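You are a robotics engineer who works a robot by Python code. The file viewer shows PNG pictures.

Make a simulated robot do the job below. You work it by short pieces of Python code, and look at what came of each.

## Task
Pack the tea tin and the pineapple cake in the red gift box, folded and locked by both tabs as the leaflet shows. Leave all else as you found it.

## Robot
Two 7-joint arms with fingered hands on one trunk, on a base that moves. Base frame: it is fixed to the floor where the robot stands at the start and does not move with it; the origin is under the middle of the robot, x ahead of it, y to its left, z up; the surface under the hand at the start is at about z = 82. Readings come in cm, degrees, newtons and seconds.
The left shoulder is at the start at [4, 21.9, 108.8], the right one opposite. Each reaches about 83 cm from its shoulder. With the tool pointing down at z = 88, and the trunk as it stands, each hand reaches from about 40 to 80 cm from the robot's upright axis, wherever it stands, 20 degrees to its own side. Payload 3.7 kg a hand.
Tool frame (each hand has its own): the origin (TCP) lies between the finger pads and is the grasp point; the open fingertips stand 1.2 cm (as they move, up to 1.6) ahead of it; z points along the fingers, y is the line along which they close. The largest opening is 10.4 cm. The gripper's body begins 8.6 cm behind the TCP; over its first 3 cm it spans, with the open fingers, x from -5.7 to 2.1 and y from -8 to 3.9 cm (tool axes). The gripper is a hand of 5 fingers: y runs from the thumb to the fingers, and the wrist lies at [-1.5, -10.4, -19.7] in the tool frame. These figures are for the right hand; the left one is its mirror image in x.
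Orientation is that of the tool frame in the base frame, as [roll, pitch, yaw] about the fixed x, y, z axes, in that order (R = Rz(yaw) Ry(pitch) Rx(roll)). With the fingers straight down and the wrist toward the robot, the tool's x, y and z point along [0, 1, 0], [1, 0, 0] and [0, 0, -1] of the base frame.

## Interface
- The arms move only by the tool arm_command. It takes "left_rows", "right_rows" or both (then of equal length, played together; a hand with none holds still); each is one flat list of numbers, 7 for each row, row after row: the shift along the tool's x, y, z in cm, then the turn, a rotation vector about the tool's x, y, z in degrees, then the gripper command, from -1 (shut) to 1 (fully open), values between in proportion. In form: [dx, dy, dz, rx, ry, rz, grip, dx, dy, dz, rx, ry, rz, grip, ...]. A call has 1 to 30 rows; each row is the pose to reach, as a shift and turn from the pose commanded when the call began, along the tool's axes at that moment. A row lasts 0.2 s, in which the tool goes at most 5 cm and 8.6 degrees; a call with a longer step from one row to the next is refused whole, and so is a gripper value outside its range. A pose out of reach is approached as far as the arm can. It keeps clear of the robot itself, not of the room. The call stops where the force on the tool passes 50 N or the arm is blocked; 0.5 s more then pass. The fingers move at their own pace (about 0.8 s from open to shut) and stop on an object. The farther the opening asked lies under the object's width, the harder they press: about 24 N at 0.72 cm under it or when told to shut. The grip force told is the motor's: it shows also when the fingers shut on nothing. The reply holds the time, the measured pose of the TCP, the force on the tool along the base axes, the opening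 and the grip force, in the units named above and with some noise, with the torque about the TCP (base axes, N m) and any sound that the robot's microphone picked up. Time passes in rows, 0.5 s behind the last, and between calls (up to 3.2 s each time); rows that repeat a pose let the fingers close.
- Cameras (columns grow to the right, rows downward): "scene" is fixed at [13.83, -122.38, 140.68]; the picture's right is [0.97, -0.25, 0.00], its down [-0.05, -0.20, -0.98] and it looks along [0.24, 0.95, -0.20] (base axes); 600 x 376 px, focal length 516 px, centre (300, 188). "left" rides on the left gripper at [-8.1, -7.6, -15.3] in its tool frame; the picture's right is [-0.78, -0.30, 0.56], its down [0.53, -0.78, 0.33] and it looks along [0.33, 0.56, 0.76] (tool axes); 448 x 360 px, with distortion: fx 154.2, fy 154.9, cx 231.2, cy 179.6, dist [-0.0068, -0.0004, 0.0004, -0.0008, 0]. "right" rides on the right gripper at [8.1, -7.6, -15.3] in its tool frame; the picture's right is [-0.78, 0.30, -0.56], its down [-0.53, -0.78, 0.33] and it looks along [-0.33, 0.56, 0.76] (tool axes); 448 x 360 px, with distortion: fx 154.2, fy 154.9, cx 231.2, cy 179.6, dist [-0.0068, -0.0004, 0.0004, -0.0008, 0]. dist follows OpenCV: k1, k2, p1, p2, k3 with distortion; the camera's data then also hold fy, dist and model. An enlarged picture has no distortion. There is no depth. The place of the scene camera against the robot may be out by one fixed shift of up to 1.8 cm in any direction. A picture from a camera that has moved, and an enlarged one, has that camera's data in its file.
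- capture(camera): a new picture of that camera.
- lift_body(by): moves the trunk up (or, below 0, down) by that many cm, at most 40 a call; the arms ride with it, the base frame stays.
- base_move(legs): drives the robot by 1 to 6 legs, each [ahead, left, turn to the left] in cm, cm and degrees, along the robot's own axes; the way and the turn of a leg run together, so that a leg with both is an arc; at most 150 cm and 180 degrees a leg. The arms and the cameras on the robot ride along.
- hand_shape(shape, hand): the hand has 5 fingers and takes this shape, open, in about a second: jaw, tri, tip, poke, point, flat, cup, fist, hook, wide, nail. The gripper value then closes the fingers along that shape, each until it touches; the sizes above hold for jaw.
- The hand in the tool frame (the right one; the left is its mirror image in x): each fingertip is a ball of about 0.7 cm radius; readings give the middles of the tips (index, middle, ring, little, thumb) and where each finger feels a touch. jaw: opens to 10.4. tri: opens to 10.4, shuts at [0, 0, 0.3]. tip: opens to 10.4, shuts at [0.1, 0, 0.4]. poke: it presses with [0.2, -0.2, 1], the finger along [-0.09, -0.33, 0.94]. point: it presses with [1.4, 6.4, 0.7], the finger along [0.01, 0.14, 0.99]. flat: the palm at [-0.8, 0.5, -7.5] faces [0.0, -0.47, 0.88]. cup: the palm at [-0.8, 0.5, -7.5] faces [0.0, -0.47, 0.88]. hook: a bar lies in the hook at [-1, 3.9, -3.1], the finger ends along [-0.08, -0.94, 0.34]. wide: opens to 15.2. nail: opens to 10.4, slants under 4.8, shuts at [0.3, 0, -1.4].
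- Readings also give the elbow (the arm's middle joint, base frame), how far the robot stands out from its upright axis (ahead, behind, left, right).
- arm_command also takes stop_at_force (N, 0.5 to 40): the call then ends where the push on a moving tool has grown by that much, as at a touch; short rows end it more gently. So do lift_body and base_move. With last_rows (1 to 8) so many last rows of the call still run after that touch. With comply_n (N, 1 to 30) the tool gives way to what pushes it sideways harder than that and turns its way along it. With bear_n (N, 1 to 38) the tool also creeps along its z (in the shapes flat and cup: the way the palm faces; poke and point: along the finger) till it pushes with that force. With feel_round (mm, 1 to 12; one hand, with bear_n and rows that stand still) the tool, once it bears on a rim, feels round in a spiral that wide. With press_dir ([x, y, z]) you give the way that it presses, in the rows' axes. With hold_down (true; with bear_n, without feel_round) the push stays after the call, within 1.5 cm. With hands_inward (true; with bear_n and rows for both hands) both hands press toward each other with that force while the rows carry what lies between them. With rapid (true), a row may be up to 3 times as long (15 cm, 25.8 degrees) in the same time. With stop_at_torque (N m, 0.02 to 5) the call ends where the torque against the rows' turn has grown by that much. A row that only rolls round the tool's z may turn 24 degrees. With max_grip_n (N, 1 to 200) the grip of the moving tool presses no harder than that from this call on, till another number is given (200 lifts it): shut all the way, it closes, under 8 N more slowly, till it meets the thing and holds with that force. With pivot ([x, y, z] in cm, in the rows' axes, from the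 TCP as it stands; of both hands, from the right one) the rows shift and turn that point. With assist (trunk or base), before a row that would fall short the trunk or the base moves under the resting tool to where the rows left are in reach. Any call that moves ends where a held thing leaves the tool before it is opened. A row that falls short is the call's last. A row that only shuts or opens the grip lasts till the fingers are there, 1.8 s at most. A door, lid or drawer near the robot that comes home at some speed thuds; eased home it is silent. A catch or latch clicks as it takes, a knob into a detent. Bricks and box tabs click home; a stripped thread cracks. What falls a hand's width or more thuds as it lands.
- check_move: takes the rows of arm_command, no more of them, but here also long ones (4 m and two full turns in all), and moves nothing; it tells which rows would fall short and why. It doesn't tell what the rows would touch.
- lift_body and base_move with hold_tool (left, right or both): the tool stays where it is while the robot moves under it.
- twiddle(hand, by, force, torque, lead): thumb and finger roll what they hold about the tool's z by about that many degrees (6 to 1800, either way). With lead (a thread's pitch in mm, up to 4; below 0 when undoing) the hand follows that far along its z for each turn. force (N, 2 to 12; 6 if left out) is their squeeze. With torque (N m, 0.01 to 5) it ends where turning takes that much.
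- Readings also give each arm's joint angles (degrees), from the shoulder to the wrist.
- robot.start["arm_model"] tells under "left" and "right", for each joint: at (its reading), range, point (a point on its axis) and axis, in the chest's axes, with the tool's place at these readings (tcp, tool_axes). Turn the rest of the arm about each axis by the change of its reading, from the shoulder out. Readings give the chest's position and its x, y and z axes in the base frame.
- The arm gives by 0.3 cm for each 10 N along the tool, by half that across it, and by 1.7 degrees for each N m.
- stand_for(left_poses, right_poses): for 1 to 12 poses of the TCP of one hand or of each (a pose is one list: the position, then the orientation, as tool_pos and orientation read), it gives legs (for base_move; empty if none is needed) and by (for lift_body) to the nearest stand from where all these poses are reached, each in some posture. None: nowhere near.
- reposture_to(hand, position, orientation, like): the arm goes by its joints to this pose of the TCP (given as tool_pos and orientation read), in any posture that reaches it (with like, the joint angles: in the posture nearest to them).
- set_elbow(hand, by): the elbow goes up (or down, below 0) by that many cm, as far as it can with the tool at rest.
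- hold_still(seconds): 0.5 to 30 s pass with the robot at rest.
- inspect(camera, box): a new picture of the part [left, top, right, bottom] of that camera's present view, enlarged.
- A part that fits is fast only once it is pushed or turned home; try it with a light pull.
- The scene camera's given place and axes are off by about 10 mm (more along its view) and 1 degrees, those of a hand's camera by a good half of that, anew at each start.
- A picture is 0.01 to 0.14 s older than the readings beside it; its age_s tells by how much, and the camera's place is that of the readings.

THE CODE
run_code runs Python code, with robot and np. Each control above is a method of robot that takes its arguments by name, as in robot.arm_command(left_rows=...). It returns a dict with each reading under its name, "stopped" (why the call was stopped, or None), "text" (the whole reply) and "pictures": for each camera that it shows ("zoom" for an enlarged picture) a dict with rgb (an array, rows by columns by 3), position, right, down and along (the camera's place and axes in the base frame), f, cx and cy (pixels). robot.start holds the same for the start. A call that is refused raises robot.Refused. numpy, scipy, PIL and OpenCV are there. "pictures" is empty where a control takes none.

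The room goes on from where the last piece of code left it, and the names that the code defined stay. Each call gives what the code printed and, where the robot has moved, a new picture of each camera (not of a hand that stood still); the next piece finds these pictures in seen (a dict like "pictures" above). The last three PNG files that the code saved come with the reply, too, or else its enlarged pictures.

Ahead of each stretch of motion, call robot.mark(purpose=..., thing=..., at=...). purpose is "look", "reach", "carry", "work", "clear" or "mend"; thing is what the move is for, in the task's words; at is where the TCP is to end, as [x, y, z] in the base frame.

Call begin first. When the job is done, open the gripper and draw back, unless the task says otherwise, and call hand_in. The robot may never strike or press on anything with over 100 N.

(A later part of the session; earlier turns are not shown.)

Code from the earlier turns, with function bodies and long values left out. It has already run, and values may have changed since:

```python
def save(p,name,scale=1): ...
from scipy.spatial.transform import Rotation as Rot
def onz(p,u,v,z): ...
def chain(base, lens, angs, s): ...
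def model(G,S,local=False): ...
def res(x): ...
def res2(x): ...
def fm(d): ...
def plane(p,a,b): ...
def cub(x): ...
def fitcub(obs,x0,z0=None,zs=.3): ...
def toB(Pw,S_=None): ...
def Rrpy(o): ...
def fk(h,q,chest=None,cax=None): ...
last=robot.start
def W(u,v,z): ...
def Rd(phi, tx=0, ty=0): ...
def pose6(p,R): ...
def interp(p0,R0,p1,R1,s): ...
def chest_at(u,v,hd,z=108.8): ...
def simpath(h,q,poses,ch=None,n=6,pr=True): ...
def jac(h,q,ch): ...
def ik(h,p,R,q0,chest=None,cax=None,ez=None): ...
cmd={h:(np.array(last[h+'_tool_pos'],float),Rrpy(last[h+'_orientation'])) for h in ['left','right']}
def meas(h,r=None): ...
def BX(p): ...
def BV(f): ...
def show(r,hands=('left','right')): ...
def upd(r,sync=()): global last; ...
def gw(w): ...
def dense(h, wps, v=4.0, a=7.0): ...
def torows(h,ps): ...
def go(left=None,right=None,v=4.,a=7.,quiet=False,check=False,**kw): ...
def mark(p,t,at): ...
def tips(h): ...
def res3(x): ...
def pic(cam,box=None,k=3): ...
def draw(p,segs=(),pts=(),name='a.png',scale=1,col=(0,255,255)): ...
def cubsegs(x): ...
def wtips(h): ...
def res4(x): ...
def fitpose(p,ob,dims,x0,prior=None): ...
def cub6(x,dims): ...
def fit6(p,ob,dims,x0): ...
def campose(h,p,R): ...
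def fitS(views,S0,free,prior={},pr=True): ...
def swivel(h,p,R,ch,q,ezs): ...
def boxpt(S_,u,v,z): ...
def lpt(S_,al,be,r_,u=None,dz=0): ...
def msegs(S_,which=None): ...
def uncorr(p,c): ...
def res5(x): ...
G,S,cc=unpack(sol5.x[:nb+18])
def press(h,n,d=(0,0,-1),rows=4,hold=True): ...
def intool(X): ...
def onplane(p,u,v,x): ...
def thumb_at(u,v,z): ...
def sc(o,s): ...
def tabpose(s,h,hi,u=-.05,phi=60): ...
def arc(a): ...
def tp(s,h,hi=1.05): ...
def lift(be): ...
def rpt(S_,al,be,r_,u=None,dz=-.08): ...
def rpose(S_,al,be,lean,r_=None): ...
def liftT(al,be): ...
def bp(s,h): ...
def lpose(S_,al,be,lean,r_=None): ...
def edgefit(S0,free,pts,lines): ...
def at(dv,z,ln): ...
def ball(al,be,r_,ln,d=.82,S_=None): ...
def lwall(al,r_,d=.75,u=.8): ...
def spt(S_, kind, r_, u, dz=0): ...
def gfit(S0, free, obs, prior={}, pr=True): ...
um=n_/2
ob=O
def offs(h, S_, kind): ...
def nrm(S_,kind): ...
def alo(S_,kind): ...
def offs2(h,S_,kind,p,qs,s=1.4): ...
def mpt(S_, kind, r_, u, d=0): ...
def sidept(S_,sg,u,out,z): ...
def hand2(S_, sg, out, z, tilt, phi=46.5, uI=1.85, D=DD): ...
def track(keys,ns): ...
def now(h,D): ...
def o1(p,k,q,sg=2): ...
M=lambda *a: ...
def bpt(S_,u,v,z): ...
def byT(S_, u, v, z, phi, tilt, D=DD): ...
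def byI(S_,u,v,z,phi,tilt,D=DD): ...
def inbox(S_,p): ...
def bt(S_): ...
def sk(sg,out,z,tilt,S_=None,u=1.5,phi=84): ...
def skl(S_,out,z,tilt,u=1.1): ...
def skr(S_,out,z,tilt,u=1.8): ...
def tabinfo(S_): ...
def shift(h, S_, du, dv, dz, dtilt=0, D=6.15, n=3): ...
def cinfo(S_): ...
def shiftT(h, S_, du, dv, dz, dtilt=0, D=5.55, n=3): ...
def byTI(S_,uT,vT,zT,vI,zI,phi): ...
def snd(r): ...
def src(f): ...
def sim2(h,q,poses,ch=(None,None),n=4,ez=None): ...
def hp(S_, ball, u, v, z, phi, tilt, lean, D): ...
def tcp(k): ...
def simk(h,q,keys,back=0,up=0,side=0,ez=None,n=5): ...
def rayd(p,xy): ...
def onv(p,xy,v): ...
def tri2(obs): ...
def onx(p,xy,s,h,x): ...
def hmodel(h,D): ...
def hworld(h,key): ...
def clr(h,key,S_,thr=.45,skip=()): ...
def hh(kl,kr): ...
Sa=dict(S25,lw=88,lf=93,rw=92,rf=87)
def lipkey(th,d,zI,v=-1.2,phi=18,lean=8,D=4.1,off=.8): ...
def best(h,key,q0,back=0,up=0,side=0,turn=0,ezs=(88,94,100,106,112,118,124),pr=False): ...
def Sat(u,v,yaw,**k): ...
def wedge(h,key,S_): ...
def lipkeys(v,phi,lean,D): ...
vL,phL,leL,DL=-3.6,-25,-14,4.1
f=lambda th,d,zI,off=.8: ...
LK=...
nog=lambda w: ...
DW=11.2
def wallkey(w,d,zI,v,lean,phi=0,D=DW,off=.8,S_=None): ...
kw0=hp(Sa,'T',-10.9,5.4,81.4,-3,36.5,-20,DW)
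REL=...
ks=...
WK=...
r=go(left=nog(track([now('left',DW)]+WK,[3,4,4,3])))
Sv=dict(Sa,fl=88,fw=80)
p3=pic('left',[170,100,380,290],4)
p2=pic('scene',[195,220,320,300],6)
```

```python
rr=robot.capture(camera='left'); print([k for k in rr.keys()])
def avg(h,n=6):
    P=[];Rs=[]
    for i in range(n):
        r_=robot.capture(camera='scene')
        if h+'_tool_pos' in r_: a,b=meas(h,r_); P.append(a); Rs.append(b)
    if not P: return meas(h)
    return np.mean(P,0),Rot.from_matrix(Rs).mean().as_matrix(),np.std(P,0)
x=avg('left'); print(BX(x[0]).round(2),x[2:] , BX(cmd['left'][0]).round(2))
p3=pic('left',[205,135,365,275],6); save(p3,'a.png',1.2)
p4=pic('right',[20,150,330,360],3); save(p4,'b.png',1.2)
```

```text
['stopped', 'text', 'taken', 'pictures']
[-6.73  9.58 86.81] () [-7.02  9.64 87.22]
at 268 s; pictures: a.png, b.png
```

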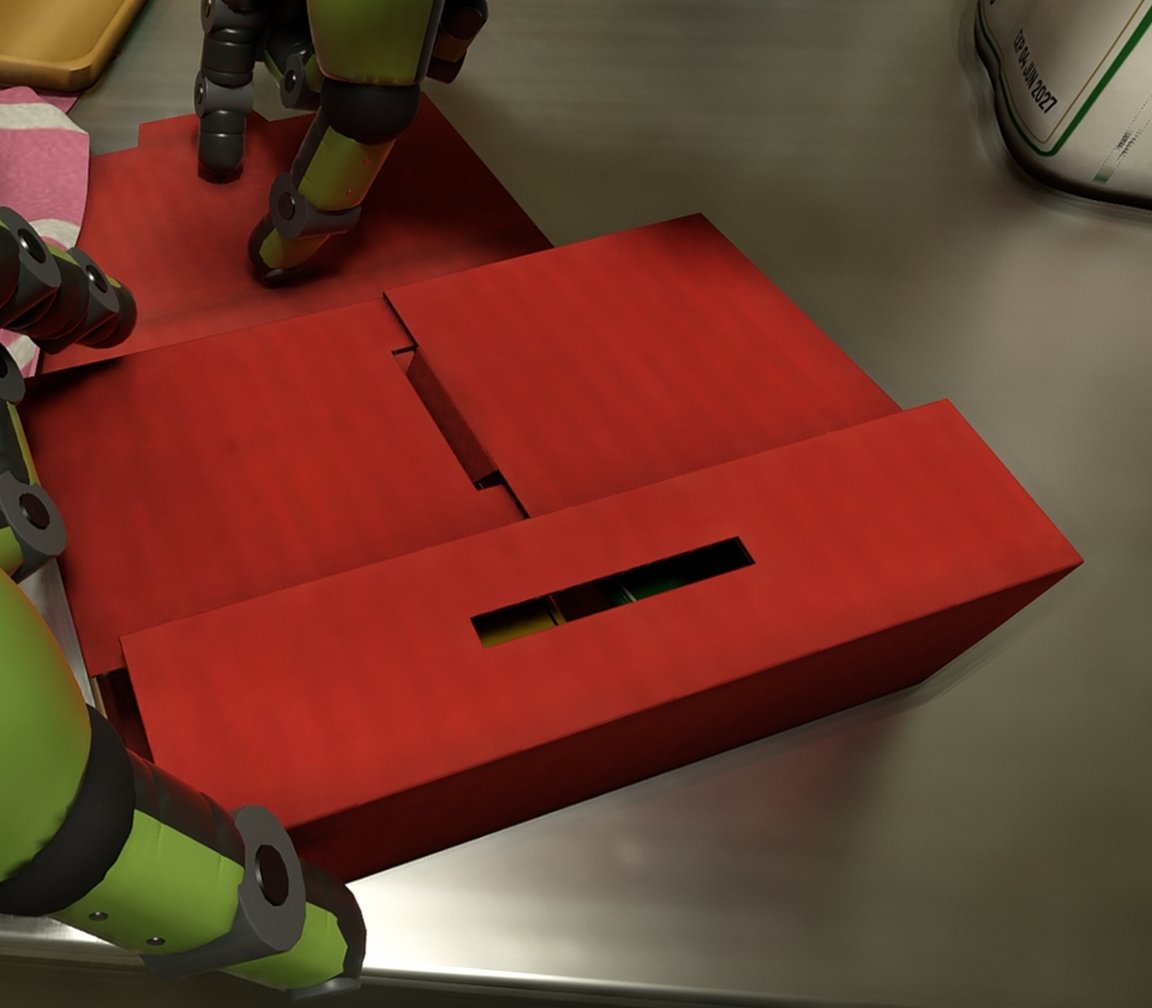

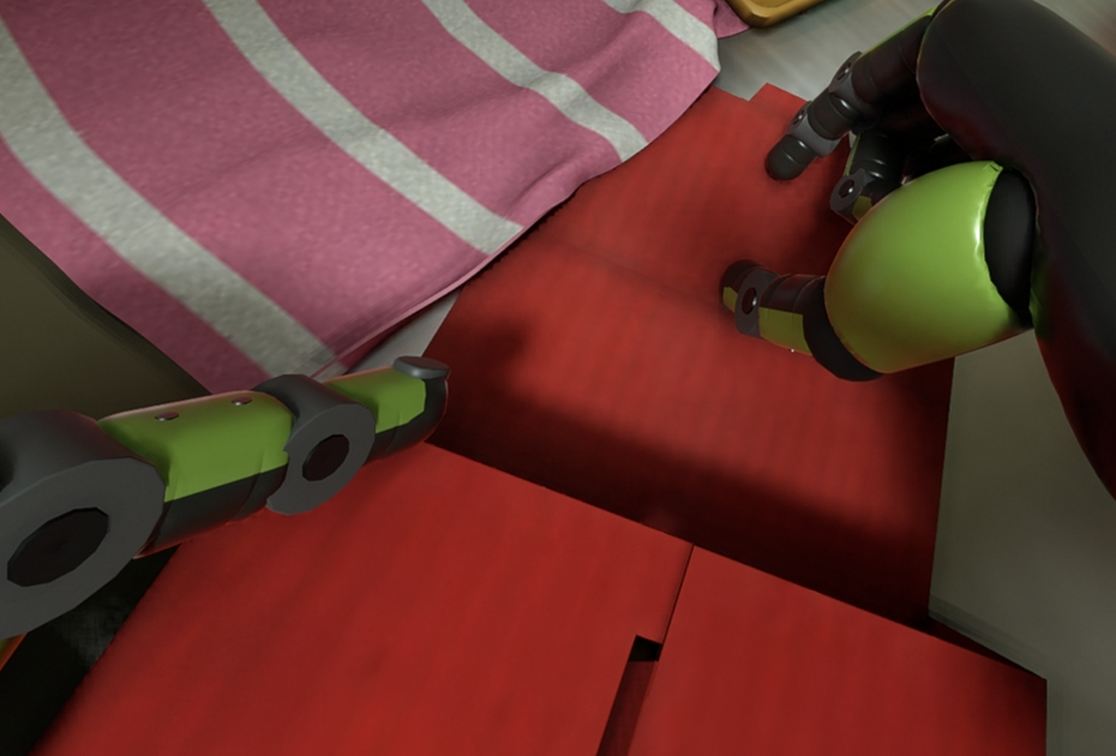

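```python
def fpt(S_,kind,r_,v,d=0):
    # point on a front/back panel, mid-plane hinges; d + inward
    sg=-1 if kind in ('FW','Lip') else 1
    lens,angs={'FW':([],[S_['fw']]),'Lip':([G['hf']],[S_['fw'],S_['fl']]),'BW':([],[S_['bw']]),'Lid':([G['hb']],[S_['bw'],S_['bl']]),'BT':([G['hb'],G['lid']],[S_['bw'],S_['bl'],S_['bt']])}[kind]
    o,z=chain(G['a'],lens,angs,r_); A=np.radians(sum(angs))
    return boxpt(S_,sg*(o-d*np.sin(A)),v,z+d*np.cos(A)-.08)
Fp=lambda *a:(lambda S_: fpt(S_,*a))
b_=G['b']; a_=G['a']
obs=[ob(p3,Fp('Lip',G['lip'],-b_,-.08),(947,399),1.2),ob(p3,Fp('Lip',G['lip'],b_,-.08),(120,637),1.2),ob(p3,Fp('Lip',0,-b_,-.08),(1083,562),1.2),
     ob(p3,Fp('Lip',G['fs1'],G['fsw'],-.08),(470,618),1.2),ob(p3,Fp('Lip',G['fs1'],-G['fsw'],-.08),(739,537),1.2),ob(p3,Fp('Lip',G['fs0'],-G['fsw'],-.08),(755,565),1.2),ob(p3,Fp('Lip',G['fs0'],G['fsw'],-.08),(484,648),1.2),
     ob(p3,Fp('FW',0,-b_,-.08),(924,682),1.2,3),ob(p3,M('R',0,a_,-.08),(702,213),1.2),ob(p3,M('R',G['lr'],a_,-.08),(386,292),1.2),ob(p3,Fp('Lid',G['lid'],-b_,.08),(424,92),1.2,2),
     ob(p3,Fp('BT',G['tl'],G['btt'],.08),(139,124),1.2,2),ob(p3,M('L',G['ls0'],um+G['lsw'],-.08),(391,351),1.2),ob(p3,M('L',G['ls0'],um-G['lsw'],-.08),(477,489),1.2),ob(p3,M('L',0,-a_+G['n'],-.08),(90,677),1.2,2)]
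S30=gfit(dict(Sa,fw=85,fl=90),['x','y','yaw','fw','fl','lw','lf','rw','rf'],obs)
obs2=[ob(p4,M('R',0,a_,-.08),(1047,680),1.2),ob(p4,M('R',G['lr'],a_,-.08),(693,545),1.2),ob(p4,Fp('BT',G['tl'],G['btt'],.08),(767,83),1.2),ob(p4,Fp('BT',0,G['btb'],.08),(749,101),1.2),ob(p4,M('L',G['ls0'],um+G['lsw'],-.08),(635,635),1.2),ob(p4,Fp('BW',0,-b_,.08),(929,617),1.2,3)]
S31=gfit(S30,['x','y','yaw'],obs2,prior={'yaw':(S30['yaw'],.5)})
print(inbox(Sa,[S30['x'],S30['y'],82.2]).round(2)); bt(S30)
for xy in ((713,85),(645,150),(570,198),(527,230),(455,290),(335,372),(720,40)): print(BX(onz(p4,xy[0]/1.2,xy[1]/1.2,82.5)).round(1),end=' ')
```

```text
x=37.76 y=34.03 yaw=45.43 fw=82.16 fl=88.56 lw=84.10 lf=96.27 rw=92.03 rf=88.62 | centre [-3.87  4.03 82.2 ] turn 22.0 [0.8, 0.4, -0.6, -0.2, -0.0, -0.7, 0.9, 0.7, -0.7, 1.0, -0.5, -0.6, 0.5, -0.5, -3.3, -0.4, -0.4, 1.9, 0.6, 0.1, -0.1, 0.7, 0.7, 1.0, -0.3, -0.3, -0.6, 0.1, 1.2, -0.1]
x=37.73 y=33.97 yaw=45.21 | centre [-3.93  3.99 82.2 ] turn 21.7 [-4.0, 0.2, 1.7, 0.7, -0.9, 2.8, -0.8, 2.9, 0.7, -2.7, -1.9, -0.0, -0.5]
[3.40e-01 3.00e-02 8.22e+01]
left [[4.84, 5.92, 87.44], [-6.11, 6.02, 85.71]]
right [[15.19, 0.18, 83.13], [10.65, 0.17, 83.11]]
[10.8 13.9 82.5] [ 7.  13.6 82.5] [ 4.1 14.  82.5] [ 2.5 14.  82.5] [ 0.1 14.  82.5] [-2.9 14.3 82.5] [12.6 15.2 82.5]
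at 268 s; pictures: none, as the robot has not moved
```

```python
cmd['left']=meas('left')
kg1=hp(S30,'T',-5.68,6.15,86.2,0,7.5,-39,DW); kg2=hp(S30,'T',-5.68,6.2,86.3,0,-2.2,-40,DW)
for k in (kg1,kg2): print(inbox(S30,k[0]).round(2),clr('left',k,dict(S30,fw=89)),hh(k,now('right',4.4)))
mark('work','front wall of the red gift box',tcp(kg2)[0])
wl=nog(track([now('left',DW),kg1,kg2],[2,3]))
r=go(left=wl); bt(S30); print(r.get('left_touch'))
if np.linalg.norm(r['left_ft_force'])<6:
    r=go(left=[(cmd['left'][0],cmd['left'][1],gw(8.3),1)],max_grip_n=10); bt(S30); print(r.get('left_touch'),r['left_fingertips'])
p3=pic('left',[205,135,365,275],6); draw(p3,msegs(dict(S30,fw=90)),name='a.png',scale=1.2)
p4=pic('right',[20,150,330,360],3); save(p4,'b.png',1.2)
```

```text
[ 5.43  6.15 87.66] FW:thb0=0.34 idx0-thb1 6.8
[ 5.52  6.2  85.87] LF:idx0=0.34 FW:thb0=0.33 Lip:thb0=0.37 idx0-thb0 6.6
t 269.9 stopped None
left tcp [-6.46 10.04 86.54] err [-0.12  0.09  0.2 ] 0.2 F [0.1 0.1 0.3] w 9.3 g 0.0 elbow [-44.  36. 102.] q [-18  53 -13 131  21 -44  84]
  > left_touch: [[0.03, 4.61, -0.47], -, -, -, [0.0, -4.84, -0.56]]
  > right_still pressing with: 16
  > right_touch: [[-0.48, 2.4, 1.1], -, -, -, [-0.48, -2.53, 1.14]]
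  > left joints allow a turn about the tool's z of: [330.0, -110.0]
left [[5.41, 6.38, 86.08], [-5.84, 6.36, 86.59]]
right [[14.98, 0.14, 82.96], [10.46, 0.06, 83.04]]
[[0.03, 4.61, -0.47], None, None, None, [0.0, -4.84, -0.56]]
t 270.8 stopped None
left tcp [-6.47 10.09 86.58] err [-0.13  0.14  0.24] 0.3 F [-0.4  1.3  1.9] w 9.27 g 9.6 elbow [-44.  36. 102.] q [-18  53 -13 131  21 -44  84]
  > left_mean force: [0.35, 0.54, 1.94]
  > left_touch: [[-0.14, 4.53, -0.24], -, -, -, [-0.01, -4.55, -0.36]]
  > right_mean force: [2.03, 1.1, 15.92]
  > right_still pressing with: 16
  > right_touch: [-, -, -, -, [-0.53, -2.47, 1.14]]
  > left joints allow a turn about the tool's z of: [330.0, -110.0]
left [[5.07, 6.22, 86.07], [-5.27, 6.35, 86.49]]
right [[14.95, 0.16, 82.97], [10.43, 0.07, 83.05]]
[[-0.14, 4.53, -0.24], None, None, None, [-0.01, -4.55, -0.36]] [[-0.07, 5.22, 0.48], [0.9, -0.43, -5.26], [2.46, -0.66, -6.01], [3.51, -0.77, -6.68], [-0.02, -5.13, 0.37]]
at 271 s; pictures: scene, right, left, a.png, b.png
```

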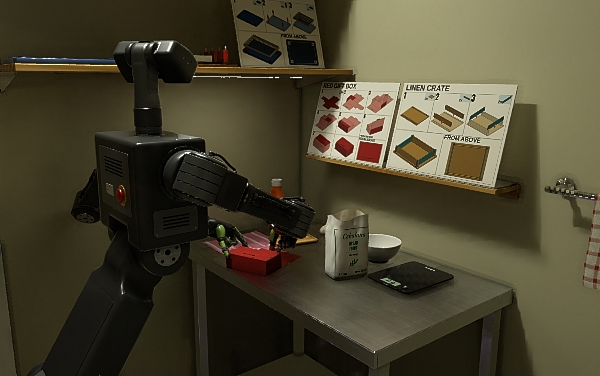

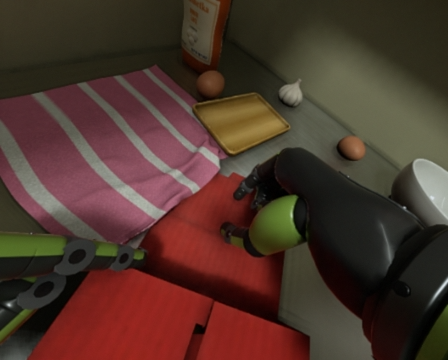

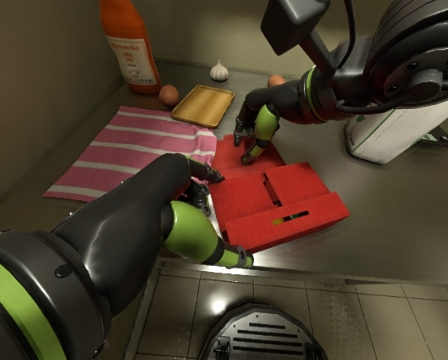

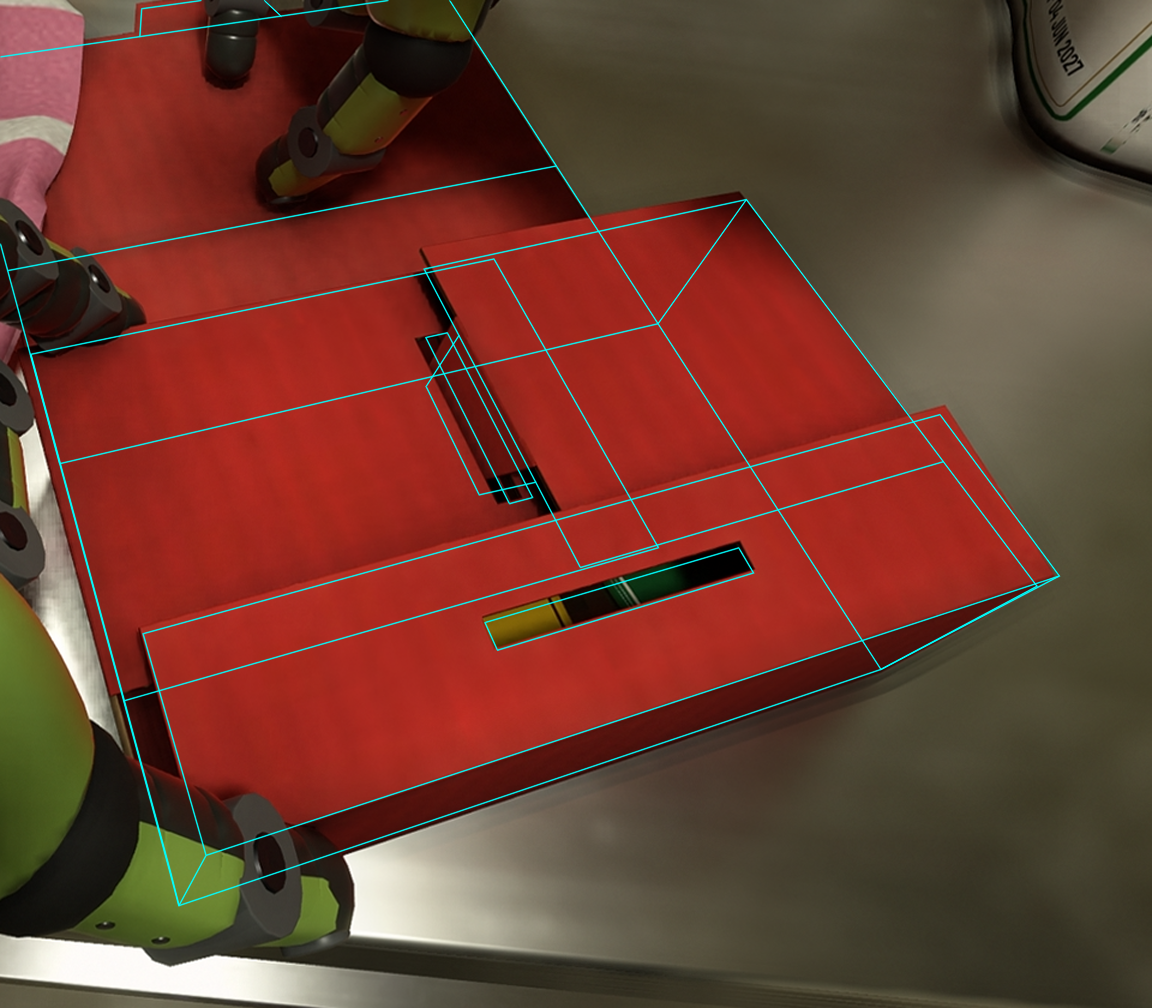

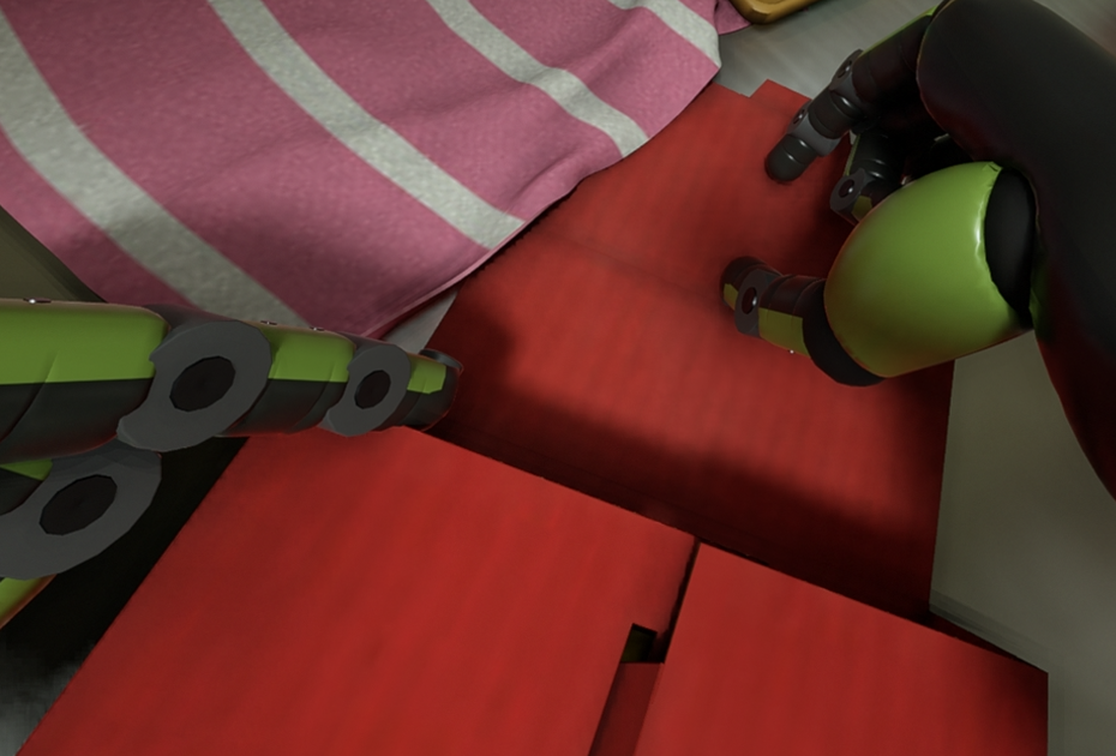

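```python
print(r['text'][-700:])
q3=pic('left',[245,150,305,215],6); save(q3,'a.png',2.8)
q4=pic('right',[170,275,240,360],6); save(q4,'b.png',2.)
p2=pic('scene',[215,235,295,285],6); save(p2,'c.png',2.2)
```

```text
with: 16
right_ft_torque: [-0.31, 0.22, 0.01]
right_width: 3.13
right_gripper_force: 0.0
right_shape: tip
right_fingertips: [[-0.01, 2.18, 0.4], [-0.83, -0.47, -4.76], [-2.47, -0.63, -5.55], [-3.61, -0.78, -6.19], [-0.05, -2.34, 0.28]]
right_touch: [-, -, -, -, [-0.53, -2.47, 1.14]]
right_joint angles: [63.1, -4.3, -87.0, 60.9, -136.5, 44.4, -119.6]
right_elbow: [43.12, 1.64, 106.82]
left joints allow a turn about the tool's z of: [330.0, -110.0]
trunk travel left (down, up): [-44.8, 2.3]
robot x, y, heading: [6.37, 4.76, 23.5]
stands out: [58.0, 31.0, 55.1, 27.5]
chest position: [6.51, 4.67, 120.96]
chest axes: [[0.9172, 0.3985, -0.0002], [-0.3985, 0.9172, -0.0014], [-0.0003, 0.0014, 1.0]]
at 271 s; pictures: a.png, b.png, c.png
```

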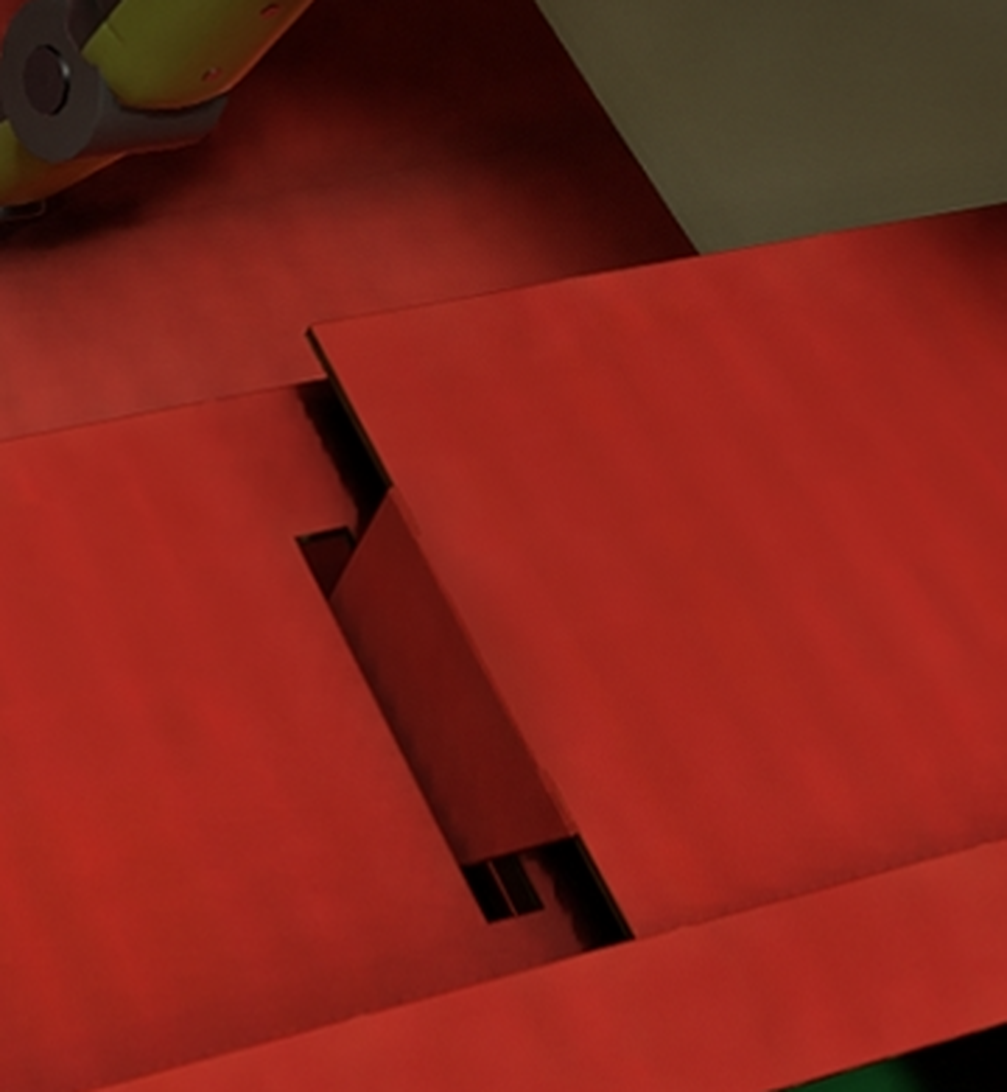

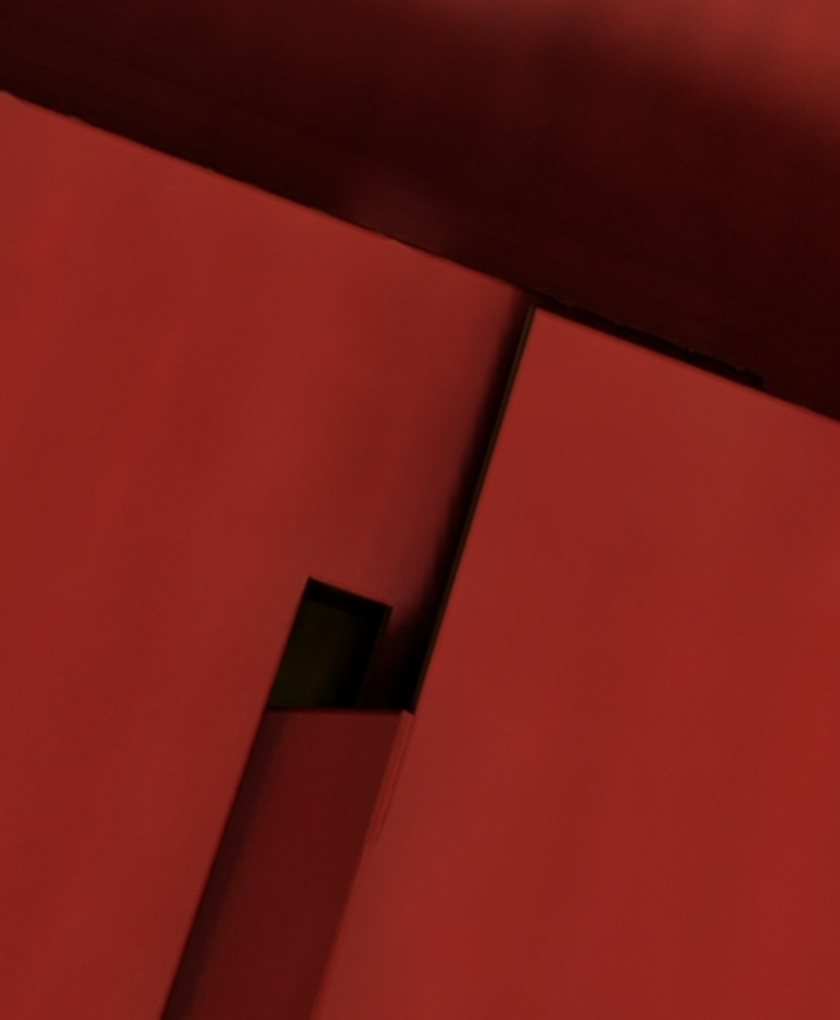

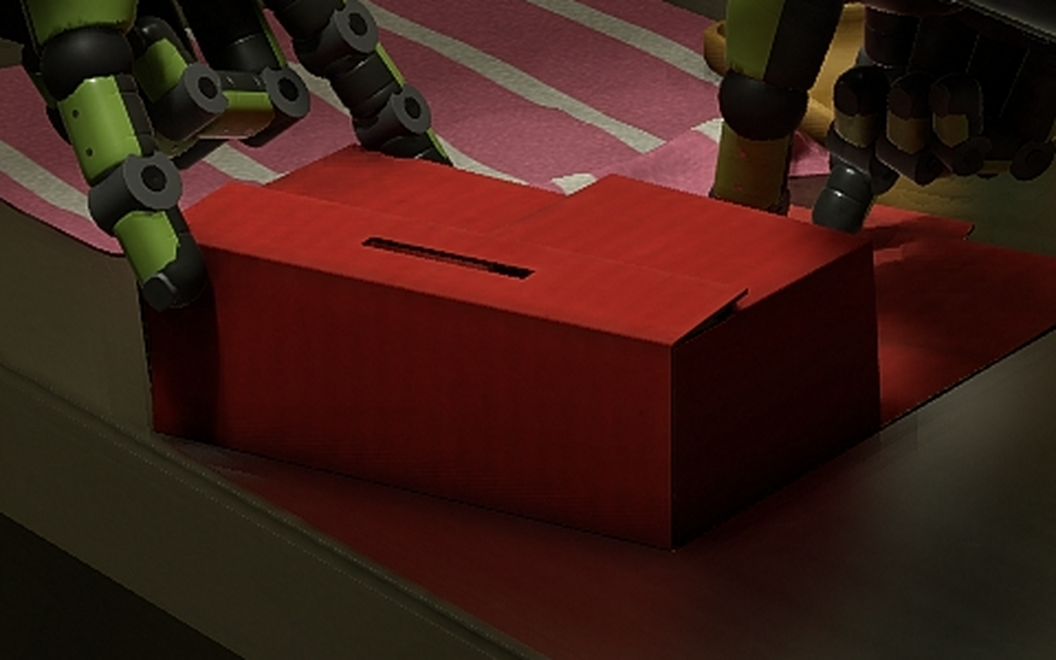

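```python
rtb=G['rtb']
obs=[ob(p3,Fp('Lip',G['lip'],-b_,-.08),(945,405),1.2),ob(p3,Fp('Lip',G['lip'],b_,-.08),(140,628),1.2),ob(p3,Fp('Lip',0,-b_,-.08),(1060,575),1.2),
     ob(p3,Fp('Lip',G['fs1'],G['fsw'],-.08),(482,618),1.2),ob(p3,Fp('Lip',G['fs1'],-G['fsw'],-.08),(740,542),1.2),
     ob(p3,M('R',0,a_,-.08),(740,192),1.2),ob(p3,M('L',0,-a_+G['n'],-.08),(110,695),1.2,2),ob(p3,Fp('BT',G['tl'],G['btt'],.08),(136,4),1.2,2),
     ob(q3,M('R',G['lr'],a_,-.08),(312,327),2.8,1),ob(q3,M('L',G['ls0'],um+G['lsw'],-.08),(296,537),2.8,1),ob(q3,M('L',G['ls1'],um+G['lsw'],-.08),(346,526),2.8,1),ob(q3,M('L',G['ls0'],um-G['lsw'],-.08),(488,922),2.8,1),ob(q3,M('L',G['ls1'],um-G['lsw'],-.08),(543,908),2.8,1),
     ob(q3,M('R',G['lr'],um+rtb,-.08),(392,486),2.8,1),ob(q3,M('R',G['lr'],um-rtb,-.08),(580,833),2.8,1),
     ob(q4,M('R',G['lr'],a_,-.08),(536,308),2,3),ob(q4,M('L',G['ls0'],um+G['lsw'],-.08),(309,577),2,3),ob(q4,M('L',G['ls1'],um+G['lsw'],-.08),(391,607),2,3),ob(q4,M('L',G['ll'],a_,-.08),(763,378),2,3),ob(q4,M('R',G['lr'],um+rtb,-.08),(413,712),2,3),ob(p4,M('R',0,a_,-.08),(1048,672),1.2,3)]
S32=gfit(dict(S30,fw=90),['x','y','yaw','fw','fl','lw','lf','rw','rf'],obs); tabinfo(S32); tabinfo(S30)
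for S_ in (S30,S32): print([round(float(x[2]),2) for x in (mpt(S_,'L',G['ls0'],um),mpt(S_,'R',G['lr'],um),fpt(S_,'Lip',G['lip'],0))])
bt(S32)
```

```text
x=37.80 y=34.11 yaw=45.29 fw=89.58 fl=84.79 lw=82.71 lf=98.21 rw=93.21 rf=83.19 | centre [-3.81  4.1  82.2 ] turn 21.8 [0.3, 1.7, -0.1, -1.1, -2.4, 0.2, 0.9, -0.2, -0.4, 0.8, -0.3, 3.3, 1.0, 0.7, 2.0, 1.0, 2.4, 0.8, 1.0, -0.4, 1.1, -0.3, 0.7, 0.1, 0.3, 0.1, 3.3, -0.1, 1.4, -0.2, -4.9, -1.9, -5.3, -3.8, -5.9, -4.0, -6.3, -1.7, -4.8, -3.5, -4.3, -1.1]
hinge along left flap 7.94 above it 0.80; tip along left flap 7.29 above it -0.15; slot 7.35..7.81
hinge along left flap 7.92 above it 0.16; tip along left flap 7.33 above it -0.84; slot 7.35..7.81
[86.63, 86.78, 87.68]
[86.55, 87.34, 87.53]
left [[4.97, 6.19, 86.07], [-5.37, 6.3, 86.49]]
right [[14.87, 0.16, 82.97], [10.35, 0.06, 83.05]]
at 271 s; pictures: none, as the robot has not moved
```

```python
cmd['right']=meas('right')
kp=hp(S32,'I',2.0,-0.9,88.6,0,-13,26,4.4); kp2=hp(S32,'I',2.0,-0.9,87.25,0,-13,26,4.4)
KR=[now('right',4.4),hp(S32,'I',13.5,0,86.5,0,-4,20,4.4),hp(S32,'I',8.5,-.5,89.2,0,-9,24,4.4),kp,kp2]
kl=now('left',10.35)
for k in KR: print(clr('right',k,S32),'|',hh(kl,k))
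mark('mend','side tab of the red gift box',tcp(kp2)[0])
r=go(right=nog(track(KR,[2,2,2,3]))); snd(r); bt(S32); print(BV(r['left_ft_force']).round(1),r.get('right_touch'),r.get('left_touch'))
q3=pic('left',[235,140,325,235],6); save(q3,'a.png',1.9)
p2=pic('scene',[215,235,295,285],6); save(p2,'c.png',2.2)
```

```text
BW:thb0=0.30 Lid:idx0=0.05 Lid:thb0=0.11 table:idx0=0.22 table:thb0=0.27 | idx0-thb0 6.7
 | idx0-thb0 6.0
 | idx0-thb0 6.4
 | idx0-idx0 6.7
LF:idx0=-0.11 RF:idx0=-0.70 RF:thb0=0.24 Lip:thb0=0.03 | idx0-idx0 6.3
t 273.4 stopped None
right tcp [-3.27  2.66 87.21] err [ 0.22 -0.44 -0.82] 0.8 F [ 7.9 -1.1  1.2] w 3.1 g 0.1 elbow [-12. -38. 108.] q [  65   13  -88   95 -129   58 -104]
  > left_touch: [[0.06, 4.33, 0.07], -, -, -, [0.09, -4.89, -0.22]]
  > right_touch: [[-0.32, 2.66, 1.2], -, -, -, -]
  > right joints allow a turn about the tool's z of: [100.0, -40.0]
SOUND {} []
left [[4.53, 6.29, 85.97], [-5.88, 6.74, 86.52]]
right [[2.33, -1.55, 86.16], [-2.37, -1.54, 87.44]]
[-6.8  2.2  3.6] [[-0.32, 2.66, 1.2], None, None, None, None] [[0.06, 4.33, 0.07], None, None, None, [0.09, -4.89, -0.22]]
at 274 s; pictures: scene, right, a.png, c.png
```

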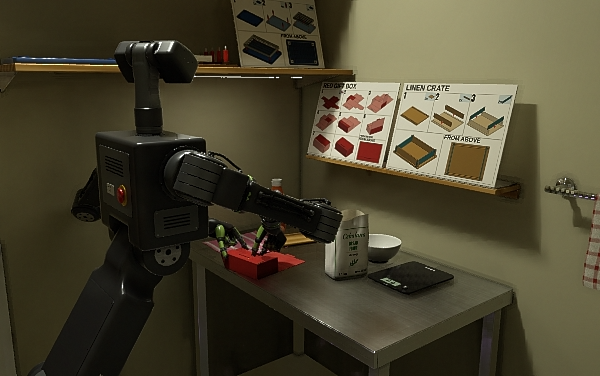

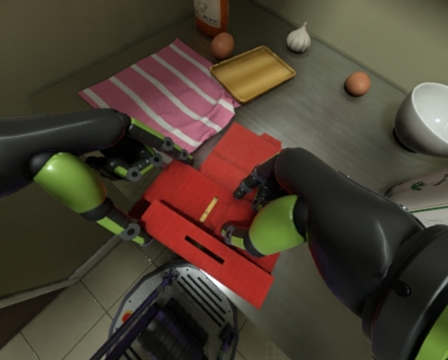

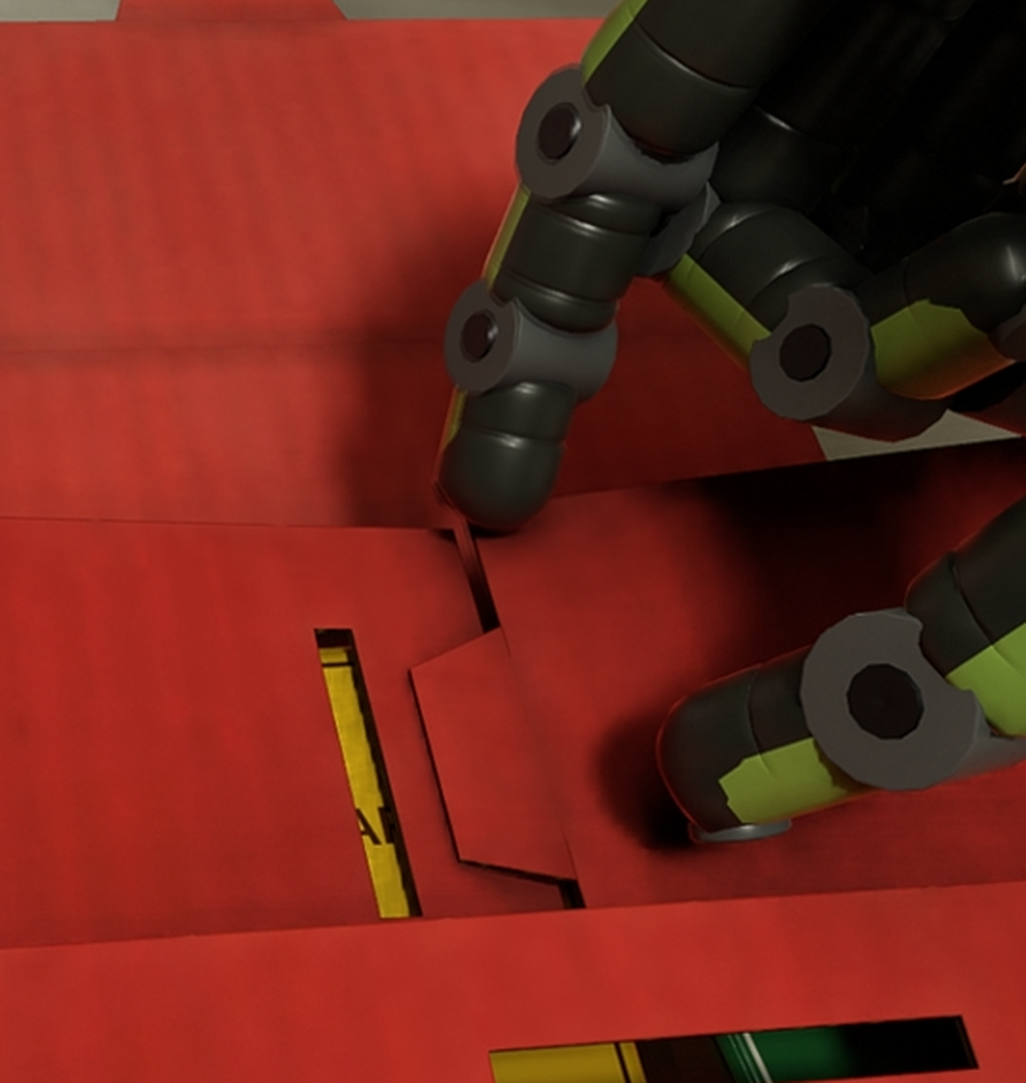

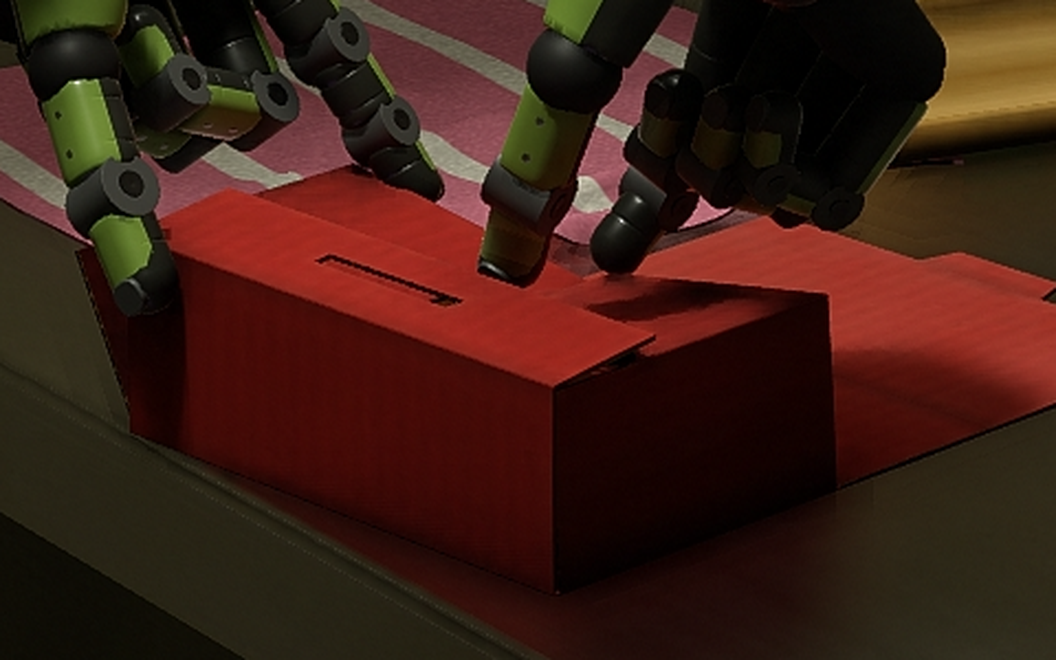

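```python
p3=pic('left',[195,120,375,300],5); save(p3,'a.png',1.2)
p4=pic('right',[110,115,300,315],5); save(p4,'b.png',1.1)
print(last['left_width'],last['left_gripper_force'],last['left_fingertips'],last['right_fingertips'])
print(BV(meas('left')[0]-cmd['left'][0]).round(2))
```

```text
9.26 9.9 [[-0.08, 4.92, 0.48], [0.81, -0.19, -5.9], [2.42, -0.41, -6.59], [3.75, -0.51, -7.01], [0.14, -5.51, 0.18]] [[-0.22, 2.53, 0.47], [-0.83, -0.47, -4.76], [-2.47, -0.63, -5.55], [-3.61, -0.78, -6.19], [-0.16, -2.34, 0.24]]
[-0.31  0.23  0.16]
at 274 s; pictures: a.png, b.png
```

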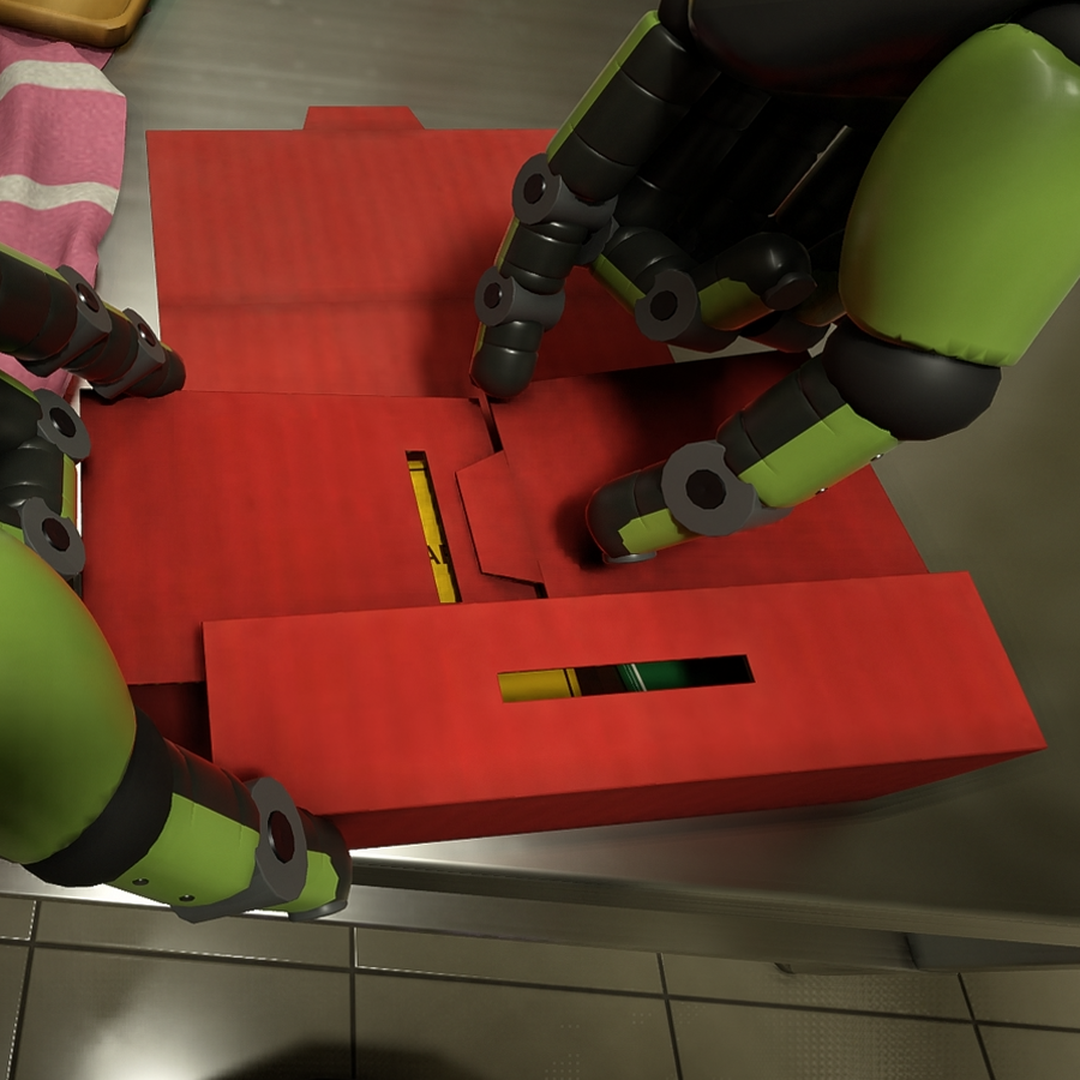

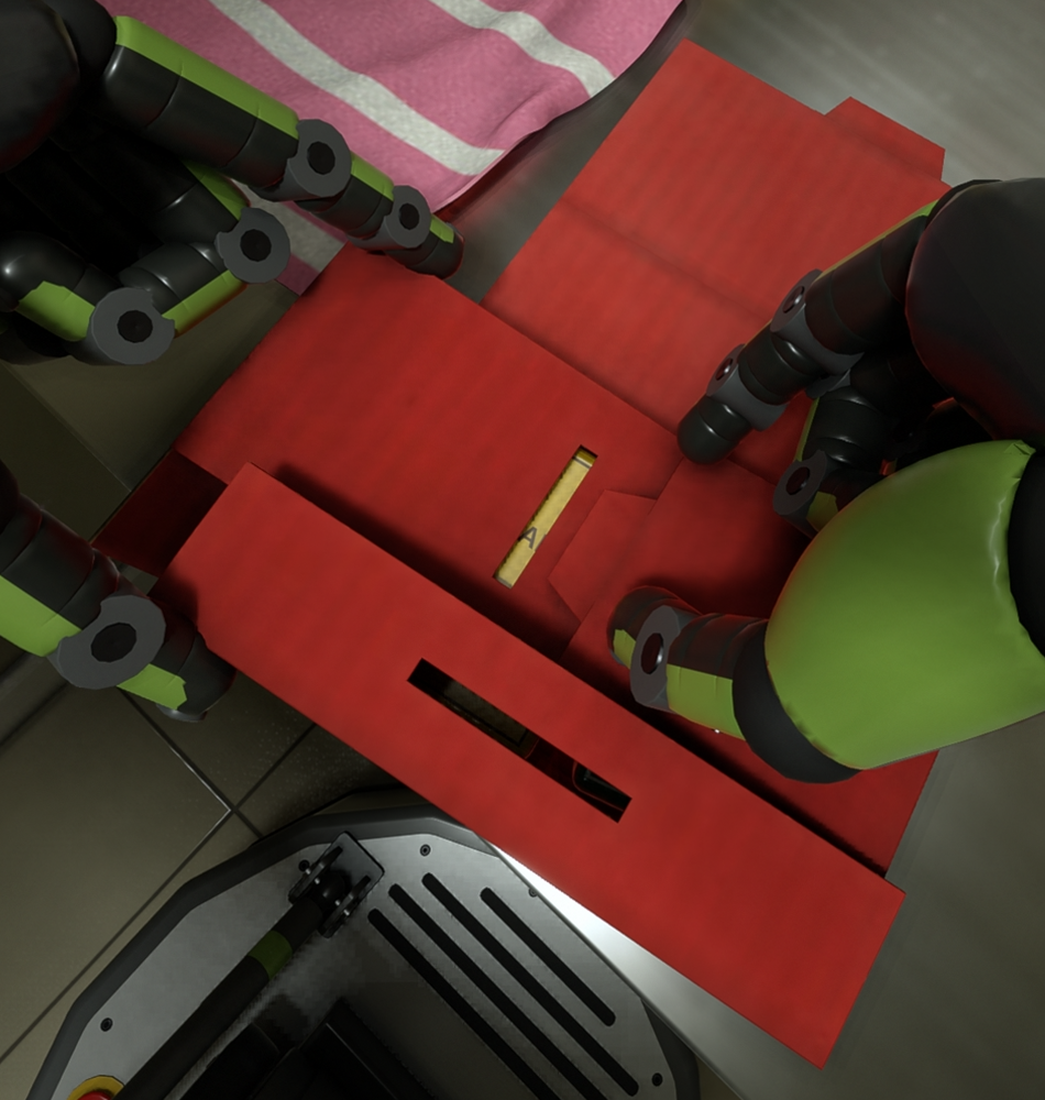

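```python
n_=G['n']; rtt=G['rtt']; ls0,ls1,lsw=G['ls0'],G['ls1'],G['lsw']
oL=[(Fp('Lip',G['lip'],-b_,-.08),(970,572)),(Fp('Lip',G['lip'],b_,-.08),(203,622)),(Fp('Lip',0,-b_,-.08),(1047,745)),(Fp('Lip',G['fs1'],G['fsw'],-.08),(497,674)),(Fp('Lip',G['fs1'],-G['fsw'],-.08),(749,655)),
    (Fp('Lid',G['lid'],b_,.08),(146,131)),(Fp('BT',G['tl'],G['btt'],.08),(308,107)),(Fp('BT',G['tl'],-G['btt'],.08),(409,106)),(M('L',ls0,um+lsw,-.08),(405,451)),(M('L',ls1,um+lsw,-.08),(425,451)),
    (M('L',G['ll'],a_,-.08),(478,399)),(M('R',G['lr'],um+rtb,-.08),(503,450)),(M('R',G['lr'],um-rtb,-.08),(545,583)),(M('RT',G['tl'],um+rtt,-.08),(457,471)),(M('RT',G['tl'],um-rtt,-.08),(482,572)),(M('R',0,a_,-.08),(807,351)),(M('L',0,a_,-.08),(81,390))]
oR=[(Fp('Lip',G['lip'],-b_,-.08),(906,893)),(Fp('Lip',G['lip'],b_,-.08),(248,463)),(Fp('Lip',0,-b_,-.08),(824,1069)),(Fp('Lip',G['fs1'],G['fsw'],-.08),(423,659)),(Fp('Lip',G['fs1'],-G['fsw'],-.08),(632,799)),
    (Fp('Lid',G['lid'],b_,.08),(686,39)),(Fp('BT',G['tl'],G['btt'],.08),(851,97)),(Fp('BT',G['tl'],-G['btt'],.08),(944,150)),(M('L',ls0,um+lsw,-.08),(581,445)),(M('L',ls1,um+lsw,-.08),(598,456)),(M('L',ls0,um-lsw,-.08),(492,576)),(M('L',ls1,um-lsw,-.08),(510,588)),
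    (M('R',G['lr'],um+rtb,-.08),(657,498)),(M('R',G['lr'],um-rtb,-.08),(582,623)),(M('RT',G['tl'],um+rtt,-.08),(605,491)),(M('RT',G['tl'],um-rtt,-.08),(548,582)),(M('L',0,-a_+n_,-.08),(174,447)),(M('L',0,a_,-.08),(350,243)),(M('LW',G['hl'],-a_,0),(92,541))]
obs=[ob(p3,k,q,1.2) for k,q in oL]+[ob(p4,k,q,1.1) for k,q in oR]
S33=gfit(Sat(-5.5,2.5,5,fw=90,fl=85,lw=72,lf=115,rw=90,rf=98,rt=10),['x','y','yaw','fw','fl','lw','lf','rw','rf','rt'],obs); tabinfo(S33); bt(S33); cinfo(S33)
print([round(float(x[2]),2) for x in (mpt(S33,'L',ls0,um),mpt(S33,'L',G['ll'],um),mpt(S33,'R',G['lr'],um),fpt(S33,'Lip',G['lip'],0))])
m=model(G,S33); print({k:BX(m[k]).round(1).tolist() for k in ('FFL','FFR','LidL','LidR')})
draw(p3,msegs(S33),name='a.png',scale=1.2)
```

```text
x=36.63 y=32.17 yaw=32.97 fw=88.58 fl=87.36 lw=62.42 lf=125.26 rw=93.86 rf=97.69 rt=1.30 | centre [-5.66  2.79 82.2 ] turn 9.5 [-1.6, -1.0, 4.3, -1.5, 3.1, -2.2, 4.3, -1.6, -0.1, -1.2, 2.4, -0.4, 2.5, 0.3, 1.1, 0.9, 1.0, -0.8, 0.0, -0.5, -0.8, 0.8, 0.3, 0.0, -1.1, -1.0, 0.6, 0.9, 1.2, -0.6, -2.1, -2.7, 4.9, -2.2, -2.8, -0.2, -0.2, 0.6, -1.5, 0.7, -0.9, 1.1, -1.8, 0.1, -2.8, 0.9, -3.1, 2.2, -2.3, 2.1, -0.7, -0.1, -1.4, -0.3, 0.5, -0.5, -0.2, -1.0, -0.8, 1.6, -0.3, -0.9, 0.5, 0.3, 0.9, -1.5, -1.1, 0.6, 6.8, -7.9, -1.6, 2.8]
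hinge along left flap 9.60 above it 0.45; tip along left flap 8.52 above it 0.04; slot 7.35..7.81
left [[5.12, 8.1, 85.97], [-5.15, 6.32, 86.52]]
right [[4.64, -0.03, 86.16], [0.05, -1.03, 87.44]]
L index r 1.64 d -0.01; L thumb r 3.31 d -3.18; R index r 7.25 d 0.76; R thumb r 5.75 d -6.21; 
[85.2, 84.91, 85.34, 87.44]
{'FFL': [-11.3, 9.5, 82.2], 'FFR': [-8.8, -5.5, 82.2], 'LidL': [10.1, 13.1, 82.2], 'LidR': [12.6, -1.9, 82.2]}
at 274 s; pictures: a.png
```

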